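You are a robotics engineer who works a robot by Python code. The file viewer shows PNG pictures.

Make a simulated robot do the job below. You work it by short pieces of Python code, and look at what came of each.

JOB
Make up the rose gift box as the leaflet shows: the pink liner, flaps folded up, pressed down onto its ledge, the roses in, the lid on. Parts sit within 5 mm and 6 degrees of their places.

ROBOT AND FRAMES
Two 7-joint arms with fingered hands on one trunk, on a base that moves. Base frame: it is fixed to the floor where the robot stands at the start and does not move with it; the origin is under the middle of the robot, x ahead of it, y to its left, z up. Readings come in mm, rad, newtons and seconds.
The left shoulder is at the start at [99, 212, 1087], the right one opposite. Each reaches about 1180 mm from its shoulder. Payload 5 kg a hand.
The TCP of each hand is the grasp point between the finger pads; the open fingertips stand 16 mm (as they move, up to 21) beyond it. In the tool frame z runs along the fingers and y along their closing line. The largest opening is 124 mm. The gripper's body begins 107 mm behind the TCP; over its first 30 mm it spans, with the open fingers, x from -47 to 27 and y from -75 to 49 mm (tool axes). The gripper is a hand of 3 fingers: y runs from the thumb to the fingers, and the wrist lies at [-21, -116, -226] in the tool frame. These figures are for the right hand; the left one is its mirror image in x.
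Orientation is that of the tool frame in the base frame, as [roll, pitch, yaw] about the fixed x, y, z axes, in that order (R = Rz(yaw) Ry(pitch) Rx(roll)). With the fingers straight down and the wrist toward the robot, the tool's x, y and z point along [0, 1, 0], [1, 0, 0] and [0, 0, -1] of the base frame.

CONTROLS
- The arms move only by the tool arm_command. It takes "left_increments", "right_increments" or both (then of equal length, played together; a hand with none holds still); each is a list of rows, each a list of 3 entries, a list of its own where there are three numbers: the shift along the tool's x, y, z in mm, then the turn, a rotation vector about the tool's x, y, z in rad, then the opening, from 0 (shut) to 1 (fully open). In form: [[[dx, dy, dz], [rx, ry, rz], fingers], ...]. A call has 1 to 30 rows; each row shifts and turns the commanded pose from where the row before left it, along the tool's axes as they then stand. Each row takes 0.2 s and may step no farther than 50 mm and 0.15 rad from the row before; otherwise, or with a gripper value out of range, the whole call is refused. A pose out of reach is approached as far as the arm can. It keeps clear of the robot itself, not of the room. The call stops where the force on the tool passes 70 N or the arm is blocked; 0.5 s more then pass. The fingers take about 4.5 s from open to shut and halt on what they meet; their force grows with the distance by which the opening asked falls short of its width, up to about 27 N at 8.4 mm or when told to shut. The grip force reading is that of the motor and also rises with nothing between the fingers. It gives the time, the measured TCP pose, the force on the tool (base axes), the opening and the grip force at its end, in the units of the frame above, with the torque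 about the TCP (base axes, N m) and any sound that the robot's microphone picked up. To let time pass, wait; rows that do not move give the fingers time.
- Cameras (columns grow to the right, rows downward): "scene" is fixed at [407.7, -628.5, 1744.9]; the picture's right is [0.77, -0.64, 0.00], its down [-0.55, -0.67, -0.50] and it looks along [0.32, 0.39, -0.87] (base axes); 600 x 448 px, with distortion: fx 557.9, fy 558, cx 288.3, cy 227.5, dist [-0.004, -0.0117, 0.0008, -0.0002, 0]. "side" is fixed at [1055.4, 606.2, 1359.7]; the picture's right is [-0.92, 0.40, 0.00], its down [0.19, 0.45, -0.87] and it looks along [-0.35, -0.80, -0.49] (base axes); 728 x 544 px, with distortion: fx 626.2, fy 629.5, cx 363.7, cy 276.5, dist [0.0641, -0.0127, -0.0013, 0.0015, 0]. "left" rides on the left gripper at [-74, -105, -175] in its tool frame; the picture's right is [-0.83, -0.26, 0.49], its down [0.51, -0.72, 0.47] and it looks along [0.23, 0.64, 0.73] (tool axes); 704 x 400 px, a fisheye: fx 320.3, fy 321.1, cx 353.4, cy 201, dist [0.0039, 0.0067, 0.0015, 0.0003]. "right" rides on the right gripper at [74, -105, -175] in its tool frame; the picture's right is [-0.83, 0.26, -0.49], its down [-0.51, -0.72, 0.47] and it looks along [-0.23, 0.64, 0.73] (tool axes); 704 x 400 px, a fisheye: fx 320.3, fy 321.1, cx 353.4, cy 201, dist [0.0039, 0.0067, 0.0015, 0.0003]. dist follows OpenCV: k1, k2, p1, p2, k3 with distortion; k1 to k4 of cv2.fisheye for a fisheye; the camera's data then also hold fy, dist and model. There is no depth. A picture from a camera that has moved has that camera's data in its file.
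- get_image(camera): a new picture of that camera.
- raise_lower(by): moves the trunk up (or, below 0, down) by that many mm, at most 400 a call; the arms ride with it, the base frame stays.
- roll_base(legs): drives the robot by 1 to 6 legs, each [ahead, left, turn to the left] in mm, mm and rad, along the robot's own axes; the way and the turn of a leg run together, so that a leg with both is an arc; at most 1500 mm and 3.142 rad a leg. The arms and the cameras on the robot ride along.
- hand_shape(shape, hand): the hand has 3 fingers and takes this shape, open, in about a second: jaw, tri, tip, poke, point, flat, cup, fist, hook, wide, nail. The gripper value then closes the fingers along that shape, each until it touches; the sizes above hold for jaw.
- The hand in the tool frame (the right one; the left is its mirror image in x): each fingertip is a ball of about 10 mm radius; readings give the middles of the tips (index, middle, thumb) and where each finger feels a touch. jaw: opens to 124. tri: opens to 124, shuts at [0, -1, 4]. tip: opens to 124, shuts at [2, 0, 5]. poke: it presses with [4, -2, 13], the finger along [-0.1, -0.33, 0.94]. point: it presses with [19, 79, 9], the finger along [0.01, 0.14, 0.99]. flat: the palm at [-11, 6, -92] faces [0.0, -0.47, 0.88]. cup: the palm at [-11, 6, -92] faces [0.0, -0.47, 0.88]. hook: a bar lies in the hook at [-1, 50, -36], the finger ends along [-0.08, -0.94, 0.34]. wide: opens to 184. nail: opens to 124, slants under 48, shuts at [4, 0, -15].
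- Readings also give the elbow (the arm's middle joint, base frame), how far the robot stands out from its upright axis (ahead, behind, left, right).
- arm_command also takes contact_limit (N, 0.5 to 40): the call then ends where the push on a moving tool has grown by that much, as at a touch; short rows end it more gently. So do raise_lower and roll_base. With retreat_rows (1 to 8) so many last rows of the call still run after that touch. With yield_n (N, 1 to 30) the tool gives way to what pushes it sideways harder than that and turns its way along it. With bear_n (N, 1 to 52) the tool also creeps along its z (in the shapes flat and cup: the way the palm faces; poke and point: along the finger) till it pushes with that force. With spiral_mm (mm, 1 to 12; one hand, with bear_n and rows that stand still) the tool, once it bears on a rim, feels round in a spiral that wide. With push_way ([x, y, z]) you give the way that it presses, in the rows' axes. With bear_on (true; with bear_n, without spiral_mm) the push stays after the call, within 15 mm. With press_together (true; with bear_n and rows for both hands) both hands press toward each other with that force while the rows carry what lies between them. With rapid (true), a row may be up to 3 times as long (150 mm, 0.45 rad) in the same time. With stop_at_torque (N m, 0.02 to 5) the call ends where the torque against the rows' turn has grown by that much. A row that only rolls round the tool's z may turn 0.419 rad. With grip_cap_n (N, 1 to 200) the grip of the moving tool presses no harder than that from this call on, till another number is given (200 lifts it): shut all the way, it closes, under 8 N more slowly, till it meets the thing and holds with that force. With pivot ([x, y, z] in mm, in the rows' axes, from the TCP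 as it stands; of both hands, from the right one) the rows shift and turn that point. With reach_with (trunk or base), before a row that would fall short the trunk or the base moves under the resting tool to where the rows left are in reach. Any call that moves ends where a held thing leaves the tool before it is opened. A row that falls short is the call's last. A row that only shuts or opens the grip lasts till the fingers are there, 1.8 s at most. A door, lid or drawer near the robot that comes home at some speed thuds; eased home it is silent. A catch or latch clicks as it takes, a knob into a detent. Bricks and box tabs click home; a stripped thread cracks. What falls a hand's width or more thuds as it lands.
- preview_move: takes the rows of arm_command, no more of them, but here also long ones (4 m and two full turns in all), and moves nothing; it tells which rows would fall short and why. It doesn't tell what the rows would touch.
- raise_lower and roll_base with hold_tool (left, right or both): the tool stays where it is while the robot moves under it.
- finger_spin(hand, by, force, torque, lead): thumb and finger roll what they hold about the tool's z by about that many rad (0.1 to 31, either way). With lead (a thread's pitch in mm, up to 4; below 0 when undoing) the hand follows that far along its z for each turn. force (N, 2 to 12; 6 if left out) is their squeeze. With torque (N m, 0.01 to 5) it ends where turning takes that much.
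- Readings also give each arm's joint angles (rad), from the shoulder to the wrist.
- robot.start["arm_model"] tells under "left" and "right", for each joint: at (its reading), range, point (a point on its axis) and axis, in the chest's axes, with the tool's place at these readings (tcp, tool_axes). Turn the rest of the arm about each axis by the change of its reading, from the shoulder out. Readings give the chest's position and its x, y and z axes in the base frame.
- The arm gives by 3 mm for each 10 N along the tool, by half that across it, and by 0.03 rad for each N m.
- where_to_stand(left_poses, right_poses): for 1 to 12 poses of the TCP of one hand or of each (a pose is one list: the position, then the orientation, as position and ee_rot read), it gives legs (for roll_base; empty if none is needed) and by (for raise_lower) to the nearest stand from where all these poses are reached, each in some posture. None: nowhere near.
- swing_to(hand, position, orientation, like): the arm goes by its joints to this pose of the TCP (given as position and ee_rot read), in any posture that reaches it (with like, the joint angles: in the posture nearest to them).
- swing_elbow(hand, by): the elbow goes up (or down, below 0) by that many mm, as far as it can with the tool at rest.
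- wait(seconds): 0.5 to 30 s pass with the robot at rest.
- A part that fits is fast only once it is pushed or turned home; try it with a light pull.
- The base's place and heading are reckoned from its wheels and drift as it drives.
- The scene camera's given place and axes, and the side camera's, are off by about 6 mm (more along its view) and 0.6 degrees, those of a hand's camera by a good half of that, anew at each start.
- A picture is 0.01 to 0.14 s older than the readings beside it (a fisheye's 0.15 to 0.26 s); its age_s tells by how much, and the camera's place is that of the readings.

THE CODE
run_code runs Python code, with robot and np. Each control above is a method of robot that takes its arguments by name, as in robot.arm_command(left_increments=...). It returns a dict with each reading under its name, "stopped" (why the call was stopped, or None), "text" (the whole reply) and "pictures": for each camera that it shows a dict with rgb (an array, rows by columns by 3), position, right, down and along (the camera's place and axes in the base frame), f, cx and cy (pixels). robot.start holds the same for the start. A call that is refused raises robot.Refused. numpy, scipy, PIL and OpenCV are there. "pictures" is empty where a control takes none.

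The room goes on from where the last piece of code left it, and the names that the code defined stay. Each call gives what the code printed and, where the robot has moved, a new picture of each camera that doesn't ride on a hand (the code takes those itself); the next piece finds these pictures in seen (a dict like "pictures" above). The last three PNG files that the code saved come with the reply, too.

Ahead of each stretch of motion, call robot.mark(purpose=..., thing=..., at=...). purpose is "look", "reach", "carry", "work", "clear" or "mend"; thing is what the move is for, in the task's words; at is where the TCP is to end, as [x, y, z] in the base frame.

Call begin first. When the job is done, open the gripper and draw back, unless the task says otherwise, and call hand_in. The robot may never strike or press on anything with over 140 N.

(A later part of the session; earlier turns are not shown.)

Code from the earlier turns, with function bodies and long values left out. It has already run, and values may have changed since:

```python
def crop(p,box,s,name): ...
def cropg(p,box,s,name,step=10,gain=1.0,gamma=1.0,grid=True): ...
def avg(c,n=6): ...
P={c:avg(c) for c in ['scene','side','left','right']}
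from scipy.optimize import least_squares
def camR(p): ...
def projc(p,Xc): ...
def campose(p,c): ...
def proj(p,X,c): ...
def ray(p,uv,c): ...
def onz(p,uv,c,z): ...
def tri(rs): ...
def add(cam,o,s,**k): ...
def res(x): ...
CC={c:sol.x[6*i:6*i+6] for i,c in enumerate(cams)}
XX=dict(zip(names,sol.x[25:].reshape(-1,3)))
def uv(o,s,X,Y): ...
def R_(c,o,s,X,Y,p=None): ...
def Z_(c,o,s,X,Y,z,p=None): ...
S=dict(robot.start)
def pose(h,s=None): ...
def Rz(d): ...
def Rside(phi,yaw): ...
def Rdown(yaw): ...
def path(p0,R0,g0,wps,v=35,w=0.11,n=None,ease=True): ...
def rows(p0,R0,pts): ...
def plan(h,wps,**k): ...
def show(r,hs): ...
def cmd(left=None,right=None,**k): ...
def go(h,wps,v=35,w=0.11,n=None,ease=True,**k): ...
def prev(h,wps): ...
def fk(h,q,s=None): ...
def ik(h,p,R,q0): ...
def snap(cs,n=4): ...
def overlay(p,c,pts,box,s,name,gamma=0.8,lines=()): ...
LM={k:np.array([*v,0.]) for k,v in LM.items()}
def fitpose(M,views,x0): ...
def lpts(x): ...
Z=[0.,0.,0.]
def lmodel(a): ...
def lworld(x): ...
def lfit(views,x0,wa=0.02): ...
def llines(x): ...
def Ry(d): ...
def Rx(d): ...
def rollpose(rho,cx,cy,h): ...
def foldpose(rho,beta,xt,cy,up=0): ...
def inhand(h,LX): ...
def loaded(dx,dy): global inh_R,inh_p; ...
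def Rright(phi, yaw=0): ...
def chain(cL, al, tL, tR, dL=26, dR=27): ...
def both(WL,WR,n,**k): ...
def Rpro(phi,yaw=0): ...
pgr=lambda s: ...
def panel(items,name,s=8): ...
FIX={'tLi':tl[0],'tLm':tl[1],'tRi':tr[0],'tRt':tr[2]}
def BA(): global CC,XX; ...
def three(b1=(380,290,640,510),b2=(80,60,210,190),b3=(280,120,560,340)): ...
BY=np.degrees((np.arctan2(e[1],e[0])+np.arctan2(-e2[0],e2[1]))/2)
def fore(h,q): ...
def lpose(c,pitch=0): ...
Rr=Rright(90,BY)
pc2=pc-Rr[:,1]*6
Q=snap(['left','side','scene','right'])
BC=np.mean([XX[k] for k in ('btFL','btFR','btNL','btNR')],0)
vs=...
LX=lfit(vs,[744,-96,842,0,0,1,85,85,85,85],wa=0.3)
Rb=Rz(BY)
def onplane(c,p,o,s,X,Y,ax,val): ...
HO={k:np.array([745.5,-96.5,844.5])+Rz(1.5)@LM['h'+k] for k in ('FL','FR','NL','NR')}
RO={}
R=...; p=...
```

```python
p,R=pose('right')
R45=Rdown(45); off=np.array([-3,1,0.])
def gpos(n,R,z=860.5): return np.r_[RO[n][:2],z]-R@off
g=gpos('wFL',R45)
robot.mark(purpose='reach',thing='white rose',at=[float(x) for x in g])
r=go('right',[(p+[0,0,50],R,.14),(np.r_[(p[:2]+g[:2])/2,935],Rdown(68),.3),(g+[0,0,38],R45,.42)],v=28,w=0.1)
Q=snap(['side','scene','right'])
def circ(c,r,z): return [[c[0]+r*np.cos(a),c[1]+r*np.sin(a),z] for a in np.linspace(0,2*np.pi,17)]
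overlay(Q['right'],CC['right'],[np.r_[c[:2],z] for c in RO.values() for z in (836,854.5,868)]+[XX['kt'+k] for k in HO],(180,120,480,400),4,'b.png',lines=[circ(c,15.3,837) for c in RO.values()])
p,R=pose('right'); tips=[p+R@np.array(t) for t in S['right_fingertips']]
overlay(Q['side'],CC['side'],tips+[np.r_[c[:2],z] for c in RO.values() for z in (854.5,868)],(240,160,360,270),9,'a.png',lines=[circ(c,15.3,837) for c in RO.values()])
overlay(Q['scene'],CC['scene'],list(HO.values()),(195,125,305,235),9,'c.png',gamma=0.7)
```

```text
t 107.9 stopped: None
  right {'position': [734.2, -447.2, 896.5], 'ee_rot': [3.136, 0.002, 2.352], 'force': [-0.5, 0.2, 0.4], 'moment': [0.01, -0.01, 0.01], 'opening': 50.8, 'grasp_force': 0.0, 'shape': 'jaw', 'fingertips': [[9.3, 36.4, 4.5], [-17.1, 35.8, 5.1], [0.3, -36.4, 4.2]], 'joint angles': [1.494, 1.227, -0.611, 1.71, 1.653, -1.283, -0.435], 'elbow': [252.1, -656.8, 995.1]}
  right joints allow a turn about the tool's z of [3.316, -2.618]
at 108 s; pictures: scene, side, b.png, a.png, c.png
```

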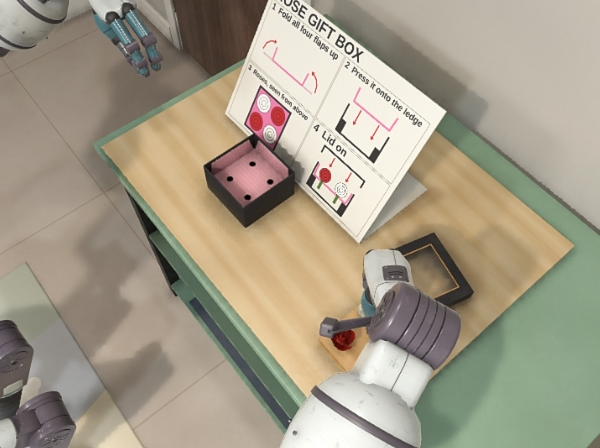

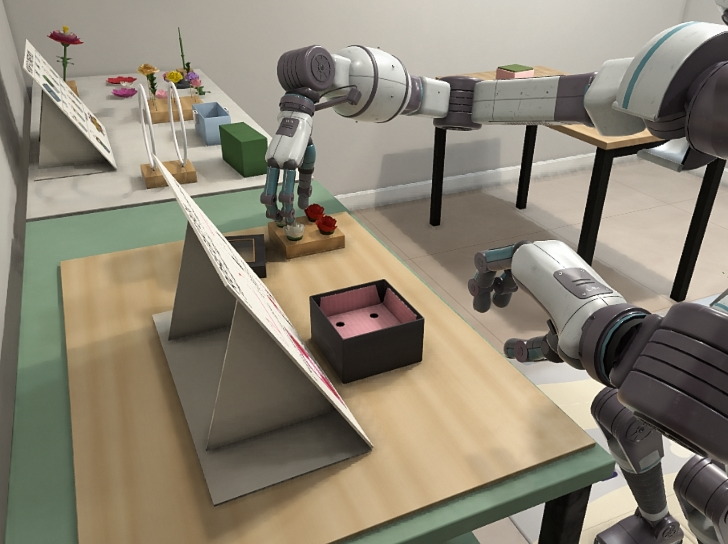

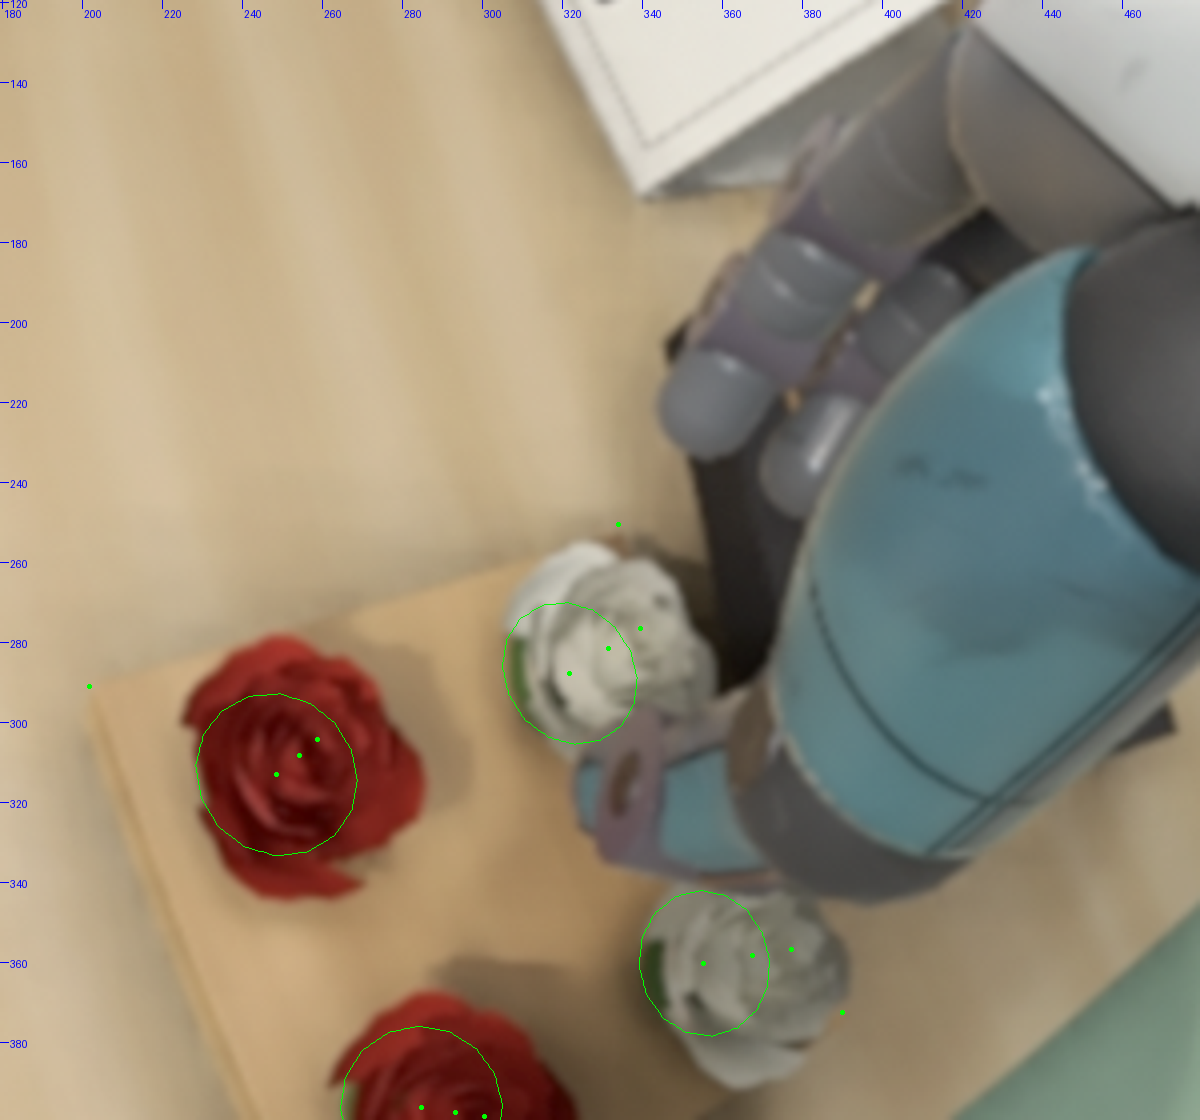

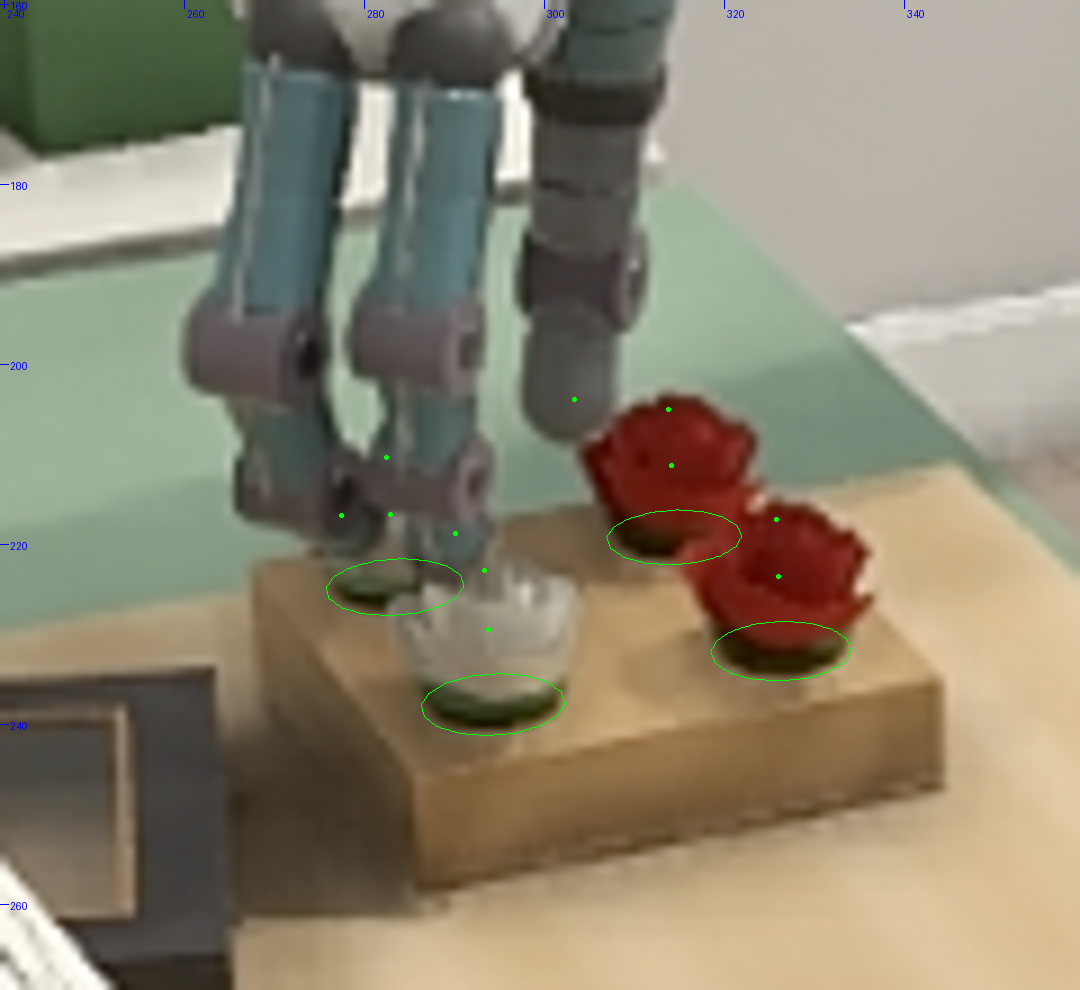

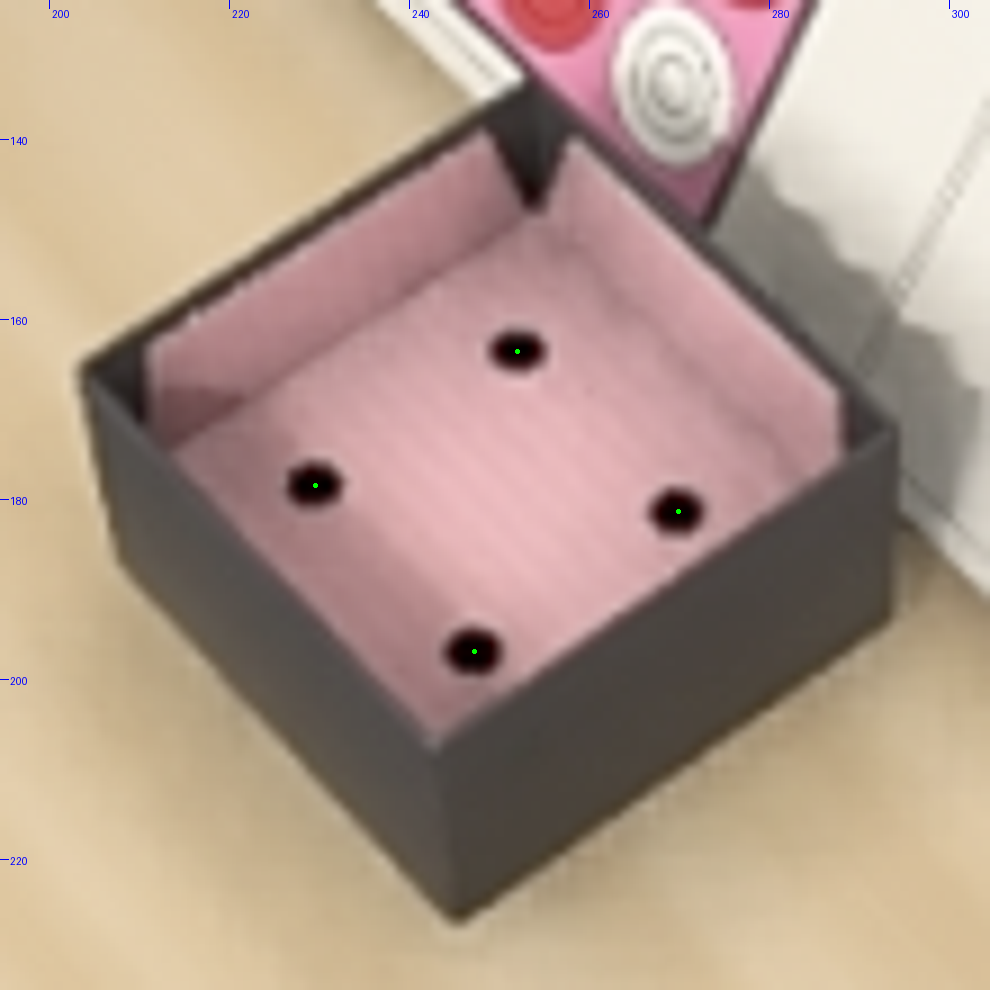

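```python
g=gpos('wFL',R45,859.5)+[-0.5,-0.5,0]
r=go('right',[(g,R45,.40)],v=10)
r=cmd(right=[[Z,Z,0.15],[Z,Z,0.15]],grip_cap_n=5)
Q=snap(['side','scene','right'])
cropg(Q['right'],(240,160,440,360),5,'b.png',gamma=0.8); cropg(Q['side'],(240,160,360,270),9,'a.png',gamma=0.8)
```

```text
t 109.5 stopped: None
  right {'position': [734.3, -445.5, 860.4], 'ee_rot': [3.138, 0.002, 2.356], 'force': [-0.8, 0.0, -0.7], 'moment': [-0.03, 0.02, -0.01], 'opening': 50.1, 'grasp_force': 0.0, 'shape': 'jaw', 'fingertips': [[9.6, 35.0, 5.4], [-15.3, 34.9, 4.9], [0.3, -36.4, 4.2]], 'joint angles': [1.436, 1.225, -0.618, 1.71, 1.637, -1.227, -0.457], 'elbow': [250.3, -656.0, 981.6]}
  right joints allow a turn about the tool's z of [3.142, -2.618]
t 110.6 stopped: None
  right {'position': [734.1, -445.7, 860.9], 'ee_rot': [3.136, 0.002, 2.356], 'force': [-0.4, -1.3, 0.7], 'mean force': [-0.16, 0.07, 0.27], 'moment': [-0.02, 0.04, 0.03], 'opening': 40.1, 'grasp_force': 4.7, 'shape': 'jaw', 'fingertips': [[9.0, 28.9, 5.2], [-15.3, 29.2, 4.3], [0.5, -31.9, 3.0]], 'touch': [[6.1, 23.5, 4.8], [-11.9, 22.5, 3.8], [-0.1, -23.5, 2.9]], 'joint angles': [1.436, 1.225, -0.618, 1.712, 1.637, -1.227, -0.457], 'elbow': [250.3, -656.0, 981.6]}
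  right joints allow a turn about the tool's z of [3.142, -2.618]
at 111 s; pictures: scene, side, b.png, a.png
```

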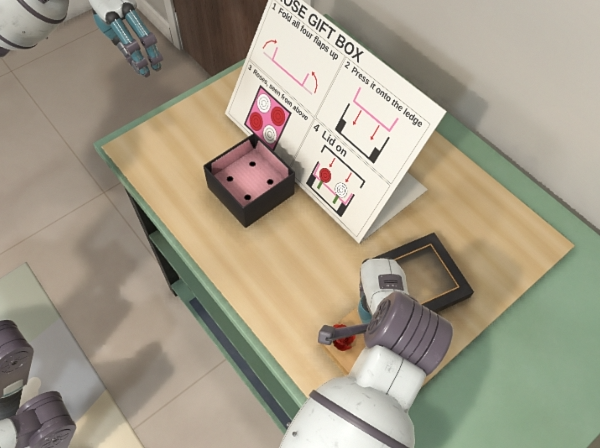

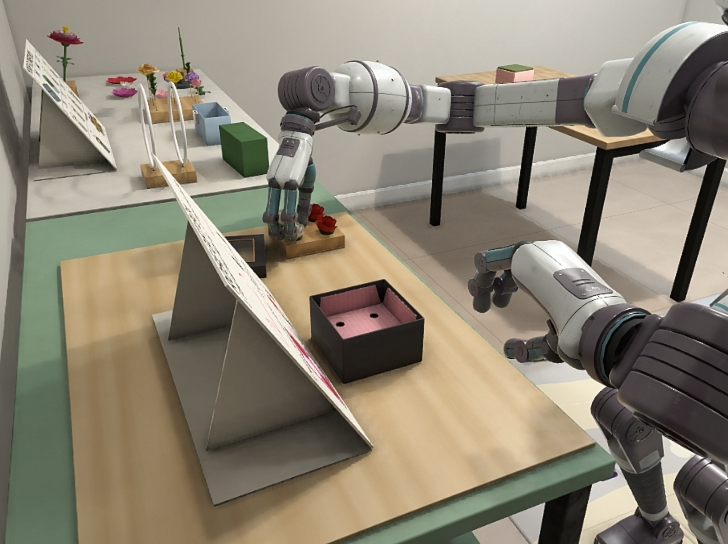

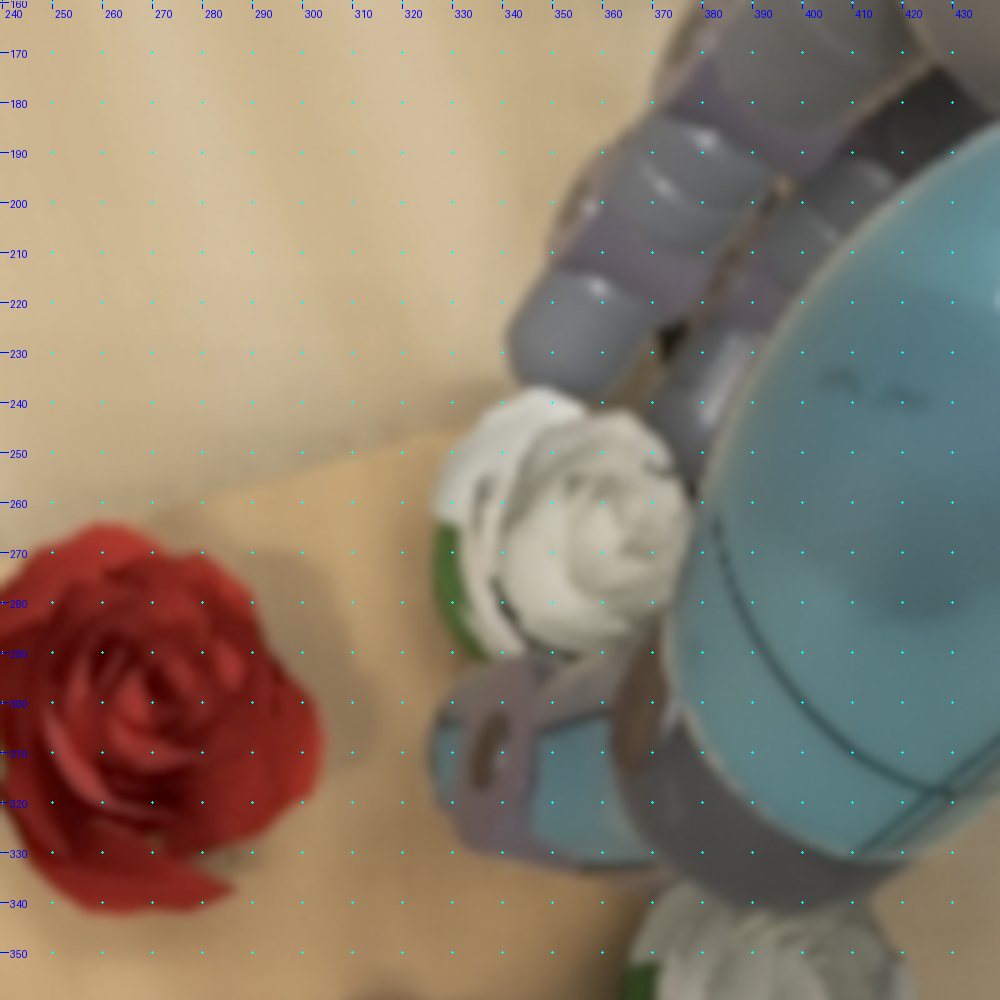

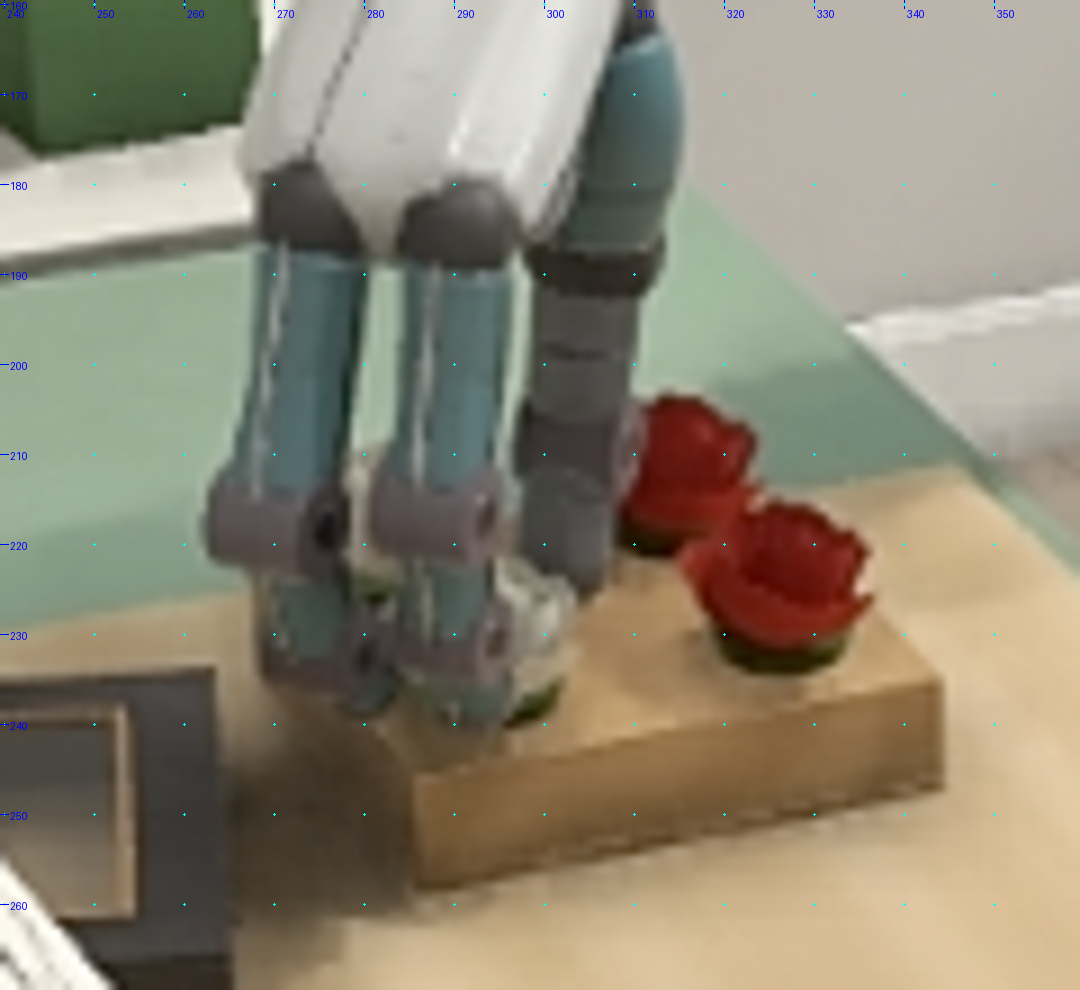

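```python
p,R=pose('right'); zg=p[2]
robot.mark(purpose='carry',thing='white rose',at=[float(x) for x in HO['NR']+[0,0,35]])
r=go('right',[(p+[0,0,45],R,.15)],v=10)
Q=snap(['side','scene','right','left'])
cropg(Q['right'],(240,160,440,360),5,'b.png',gamma=0.8); cropg(Q['side'],(240,160,360,270),9,'a.png',gamma=0.8); cropg(Q['left'],(350,160,440,240),10,'c.png',gamma=0.8)
```

```text
t 112.5 stopped: None
  right {'position': [734.9, -446.0, 903.7], 'ee_rot': [3.136, 0.002, 2.356], 'force': [0.3, -1.5, -0.5], 'moment': [0.02, -0.04, 0.01], 'opening': 41.0, 'grasp_force': 4.4, 'shape': 'jaw', 'fingertips': [[8.2, 29.7, 4.8], [-16.3, 28.6, 3.7], [-0.1, -31.1, 3.1]], 'touch': [[5.4, 23.0, 3.8], [-12.5, 21.7, 3.3], [-0.5, -21.7, 2.8]], 'joint angles': [1.517, 1.223, -0.618, 1.71, 1.653, -1.297, -0.428], 'elbow': [257.9, -654.0, 995.0]}
  right joints allow a turn about the tool's z of [3.316, -2.618]
at 113 s; pictures: scene, side, b.png, a.png, c.png
```

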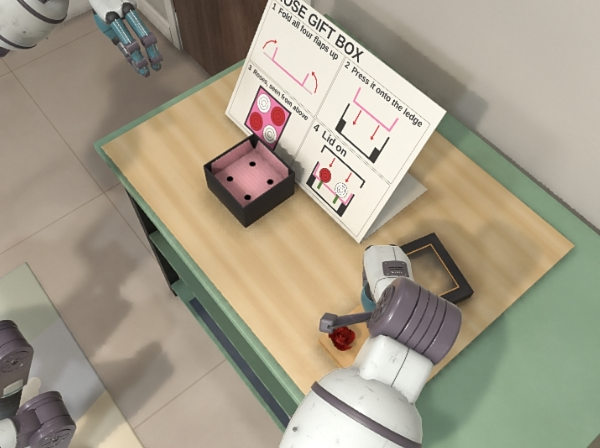

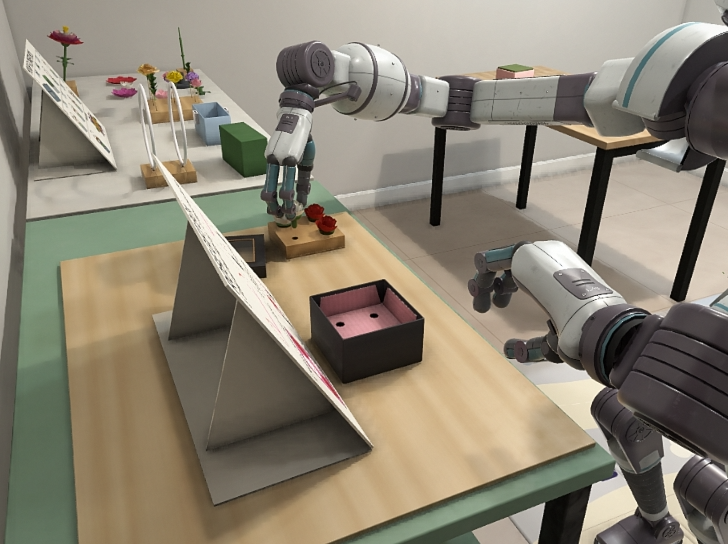

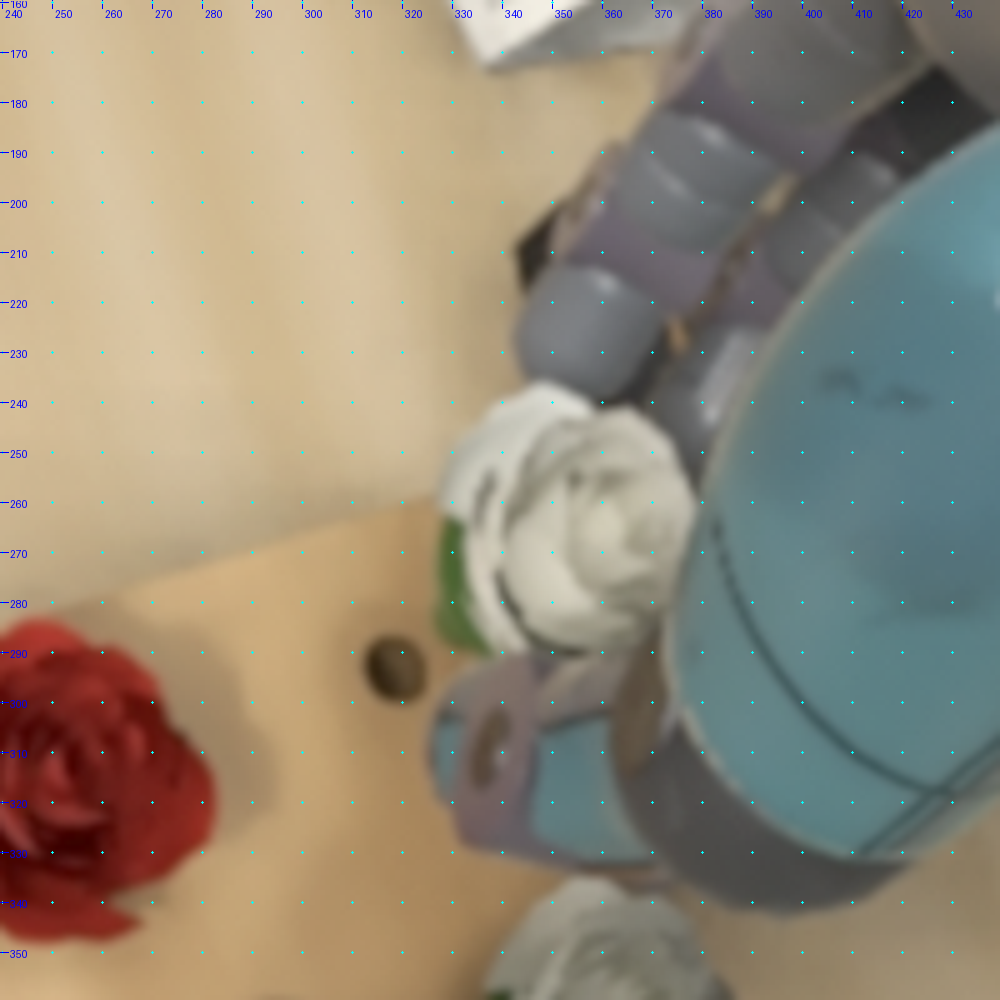

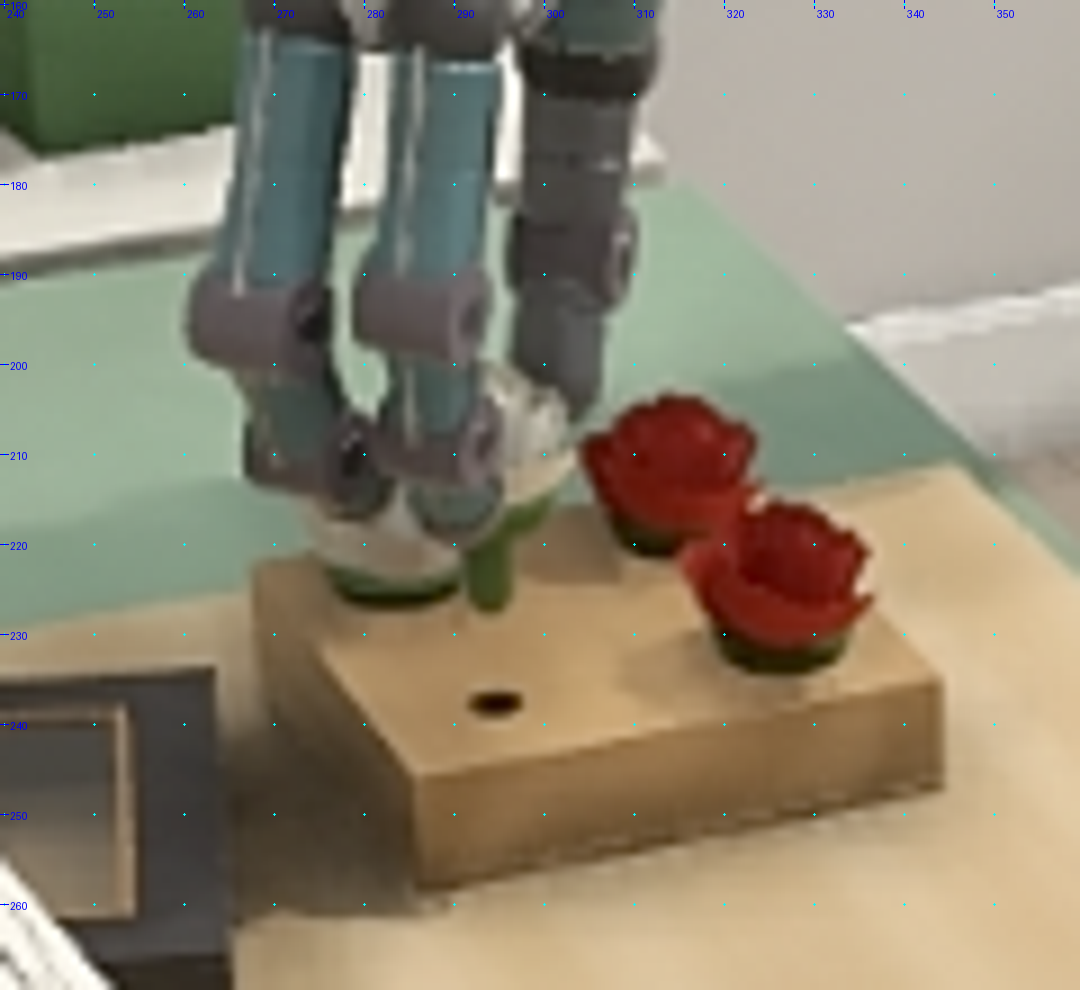

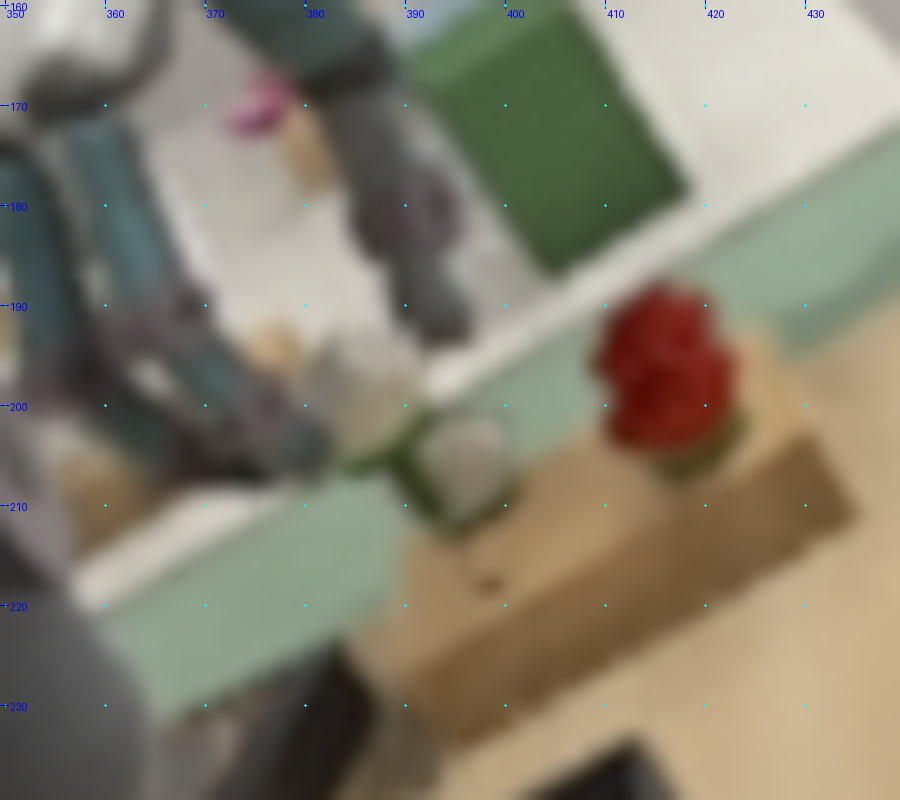

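```python
p,R=pose('right')
hb=Z_('right',(240,160),5,396,669,835.7,p=Q['right']); print('block hole',hb,RO['wFL'],'in tool',R.T@(hb-p))
def circum():
    T=np.array(S['right_fingertips'])[:,:2]; rr=np.array([7.5,7.5,9.0])
    s=least_squares(lambda x:np.linalg.norm(T-x[:2],axis=1)-rr-x[2],[0,0,23]); return s.x
print('by fingers',circum())
st=np.array([-2.2,0.5,0])
def hpos(k,R,z): return np.r_[HO[k][:2],z]-R@st+R[:,1]*0.7
t=hpos('NR',R45,912)
r=go('right',[(np.r_[p[:2]*0.8+t[:2]*0.2,928],R45,.15),(np.r_[p[:2]*0.08+t[:2]*0.92,941],R45,.15),(np.r_[t[:2],932],R45,.15),(t,R45,.15)],v=25)
Q=snap(['side','scene','right','left'])
def rosepics(k):
    p,R=pose('right'); ax=[p+R@(st+[0,0,z]) for z in (46.7,p[2]-844.5)]
    overlay(Q['right'],CC['right'],list(HO.values())+ax[1:],(220,150,440,380),5,'b.png'); overlay(Q['side'],CC['side'],list(HO.values())+ax,(300,230,440,360),8,'a.png',gamma=0.7)
    overlay(Q['left'],CC['left'],list(HO.values())+ax,(340,200,440,300),9,'c.png',gamma=0.7)
rosepics('NR')
```

```text
block hole [ 737.99 -447.85  835.7 ] [ 738.07 -447.29  855.47] in tool [-3.36  0.5  68.01]
by fingers [-2.79  1.01 23.22]
t 116.6 stopped: None
  right {'position': [716.1, -122.6, 912.8], 'ee_rot': [-3.137, 0.003, 2.357], 'force': [0.0, 1.2, -1.2], 'moment': [-0.06, 0.01, 0.0], 'opening': 38.0, 'grasp_force': 5.0, 'shape': 'jaw', 'fingertips': [[8.9, 29.5, 5.0], [-15.5, 28.9, 4.8], [0.3, -31.1, 3.7]], 'touch': [[4.9, 23.4, 3.6], [-10.1, 22.3, 3.9], [0.5, -22.6, 3.1]], 'joint angles': [1.7, 0.81, -0.817, 2.014, 1.25, -1.421, 0.222], 'elbow': [415.3, -540.2, 943.4]}
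  right joints allow a turn about the tool's z of [2.618, -3.316]
at 117 s; pictures: scene, side, b.png, a.png, c.png
```

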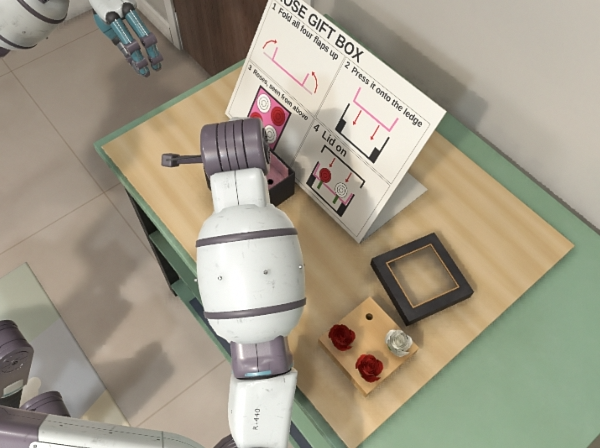

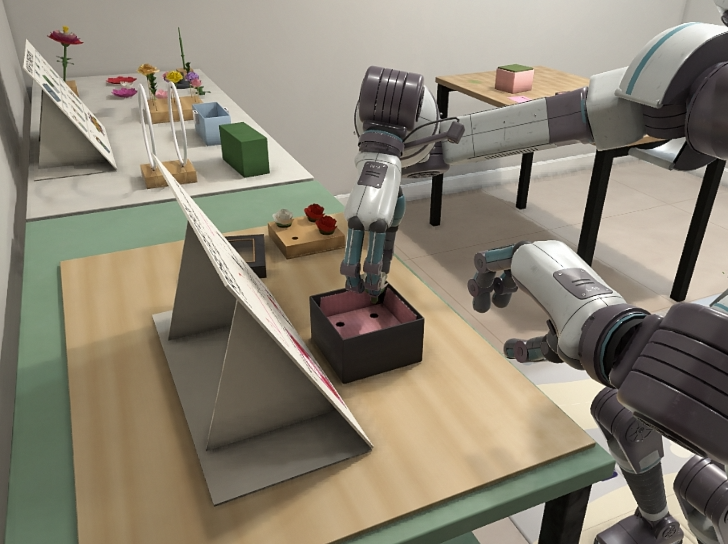

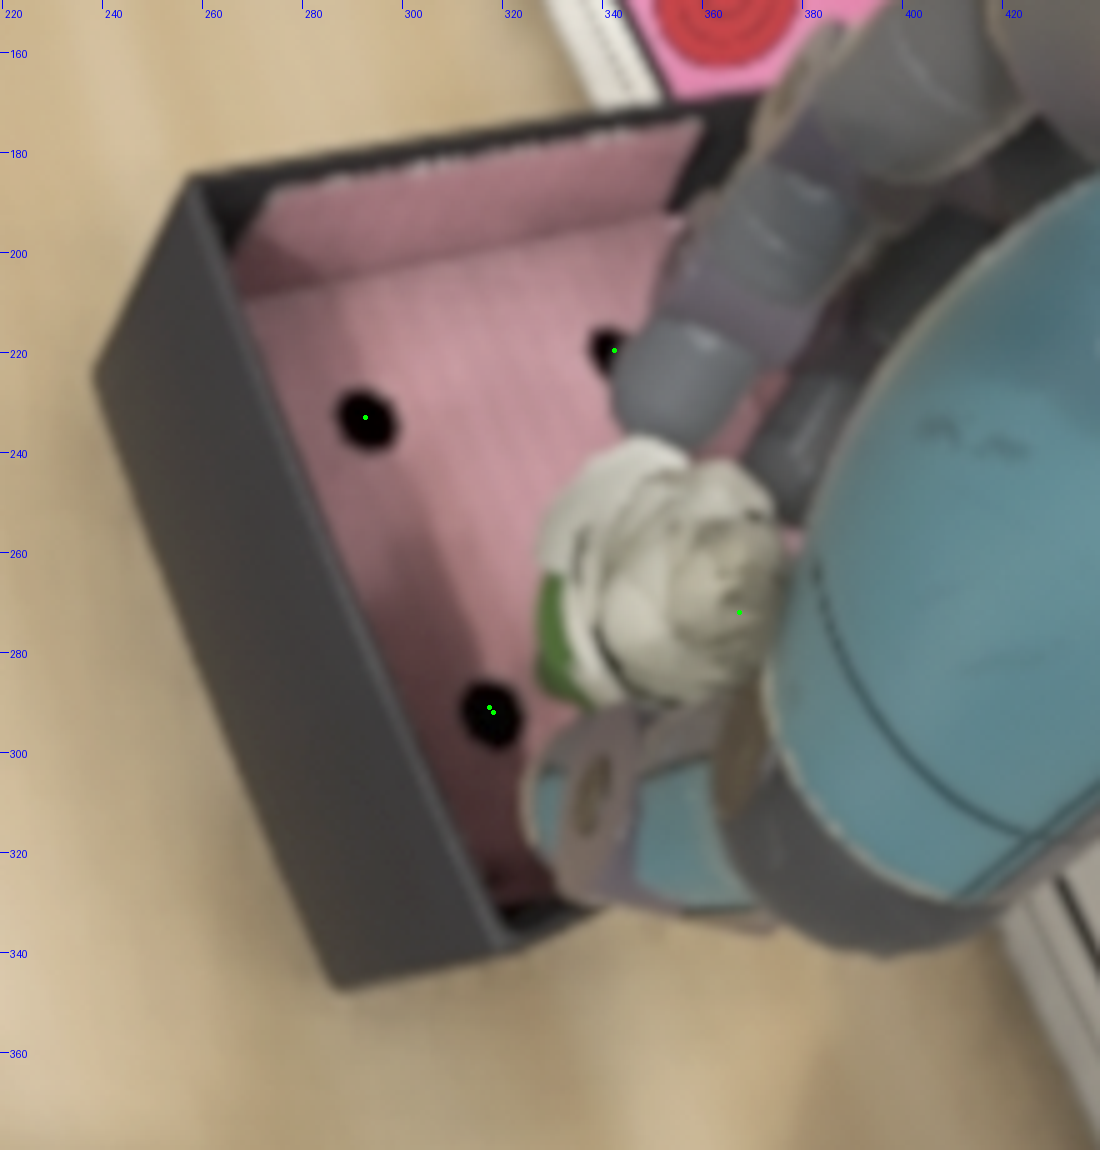

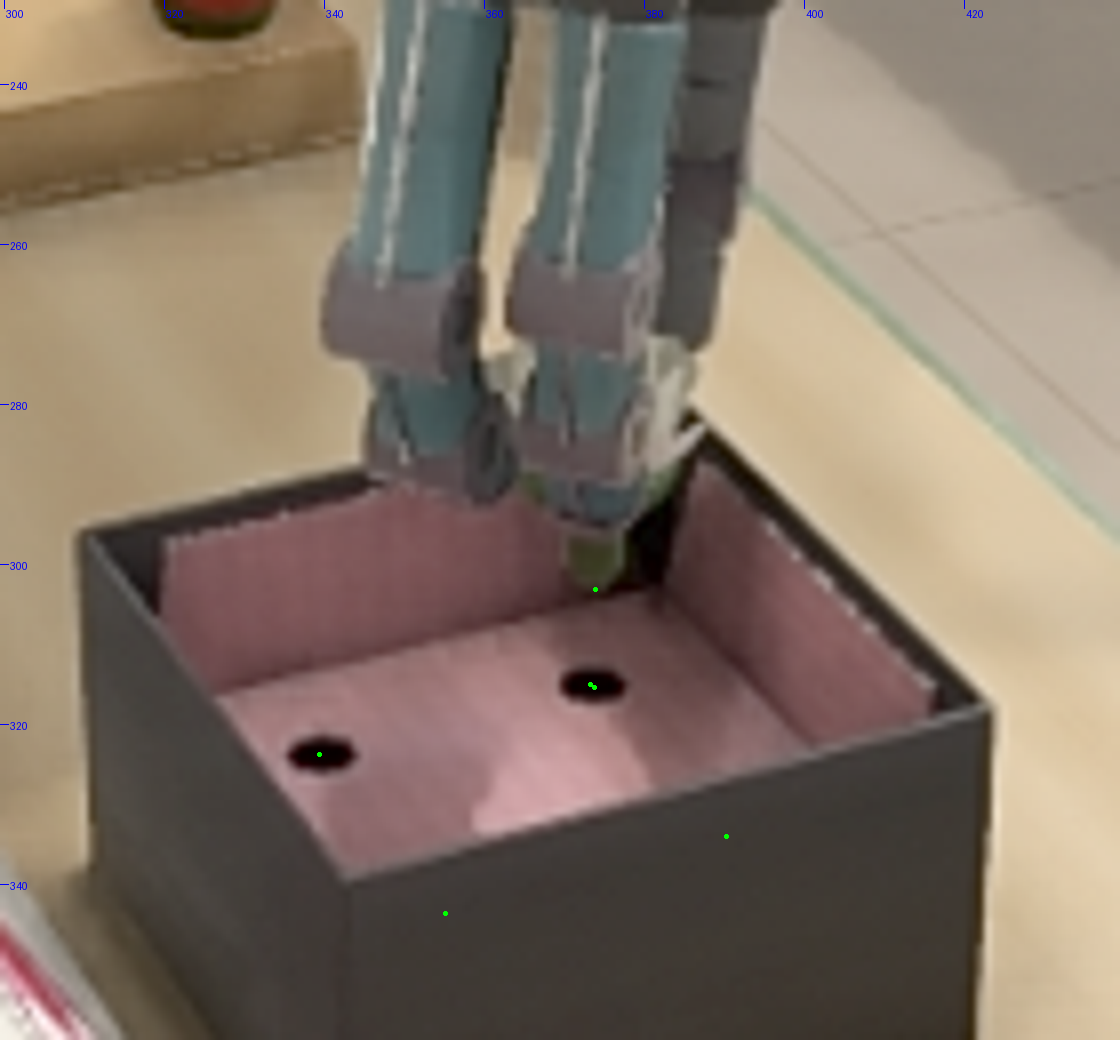

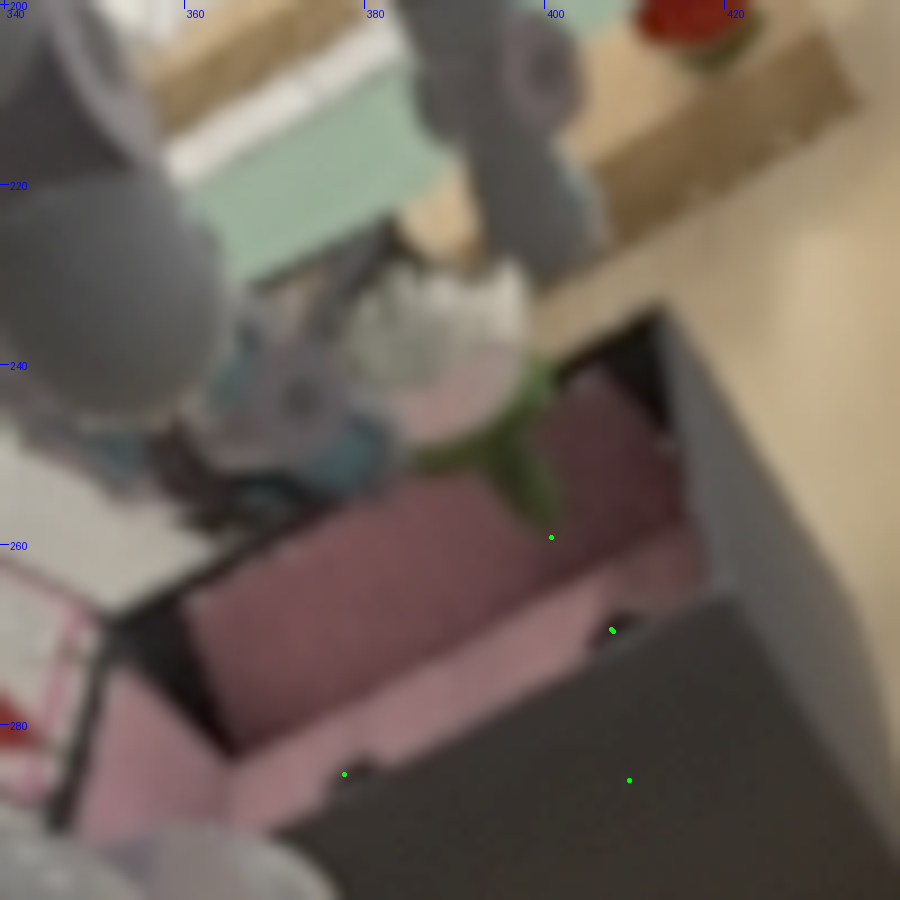

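```python
p,R=pose('right')
r=go('right',[(np.r_[p[:2],879]+R[:,1]*0.3,R,.15)],n=10,ease=False,contact_limit=2.5)
Q=snap(['side','scene','right','left']); rosepics('NR')
```

```text
t 119.0 stopped: stopped in row 9 (right hand): the force on the tool changed by as much as was asked; the commanded pose now lies on the row's line, as far along as the tool got
  right {'position': [716.7, -123.7, 886.9], 'ee_rot': [-3.137, 0.003, 2.357], 'force': [0.4, 0.9, -0.4], 'moment': [-0.01, 0.04, 0.01], 'opening': 39.3, 'grasp_force': 5.3, 'shape': 'jaw', 'fingertips': [[8.9, 29.5, 5.0], [-14.9, 29.2, 3.9], [0.4, -31.5, 4.3]], 'touch': [[5.5, 22.9, 3.9], [-11.3, 22.0, 2.5], [1.1, -23.6, 2.7]], 'joint angles': [1.667, 0.822, -0.84, 2.019, 1.223, -1.377, 0.215], 'elbow': [410.6, -547.3, 931.6]}
  right joints allow a turn about the tool's z of [2.618, -3.316]
  stopped in row 9 (right hand) the force on the tool changed by as much as was asked; the commanded pose now lies on the row's line, as far along as the tool got
at 119 s; pictures: scene, side, b.png, a.png, c.png
```

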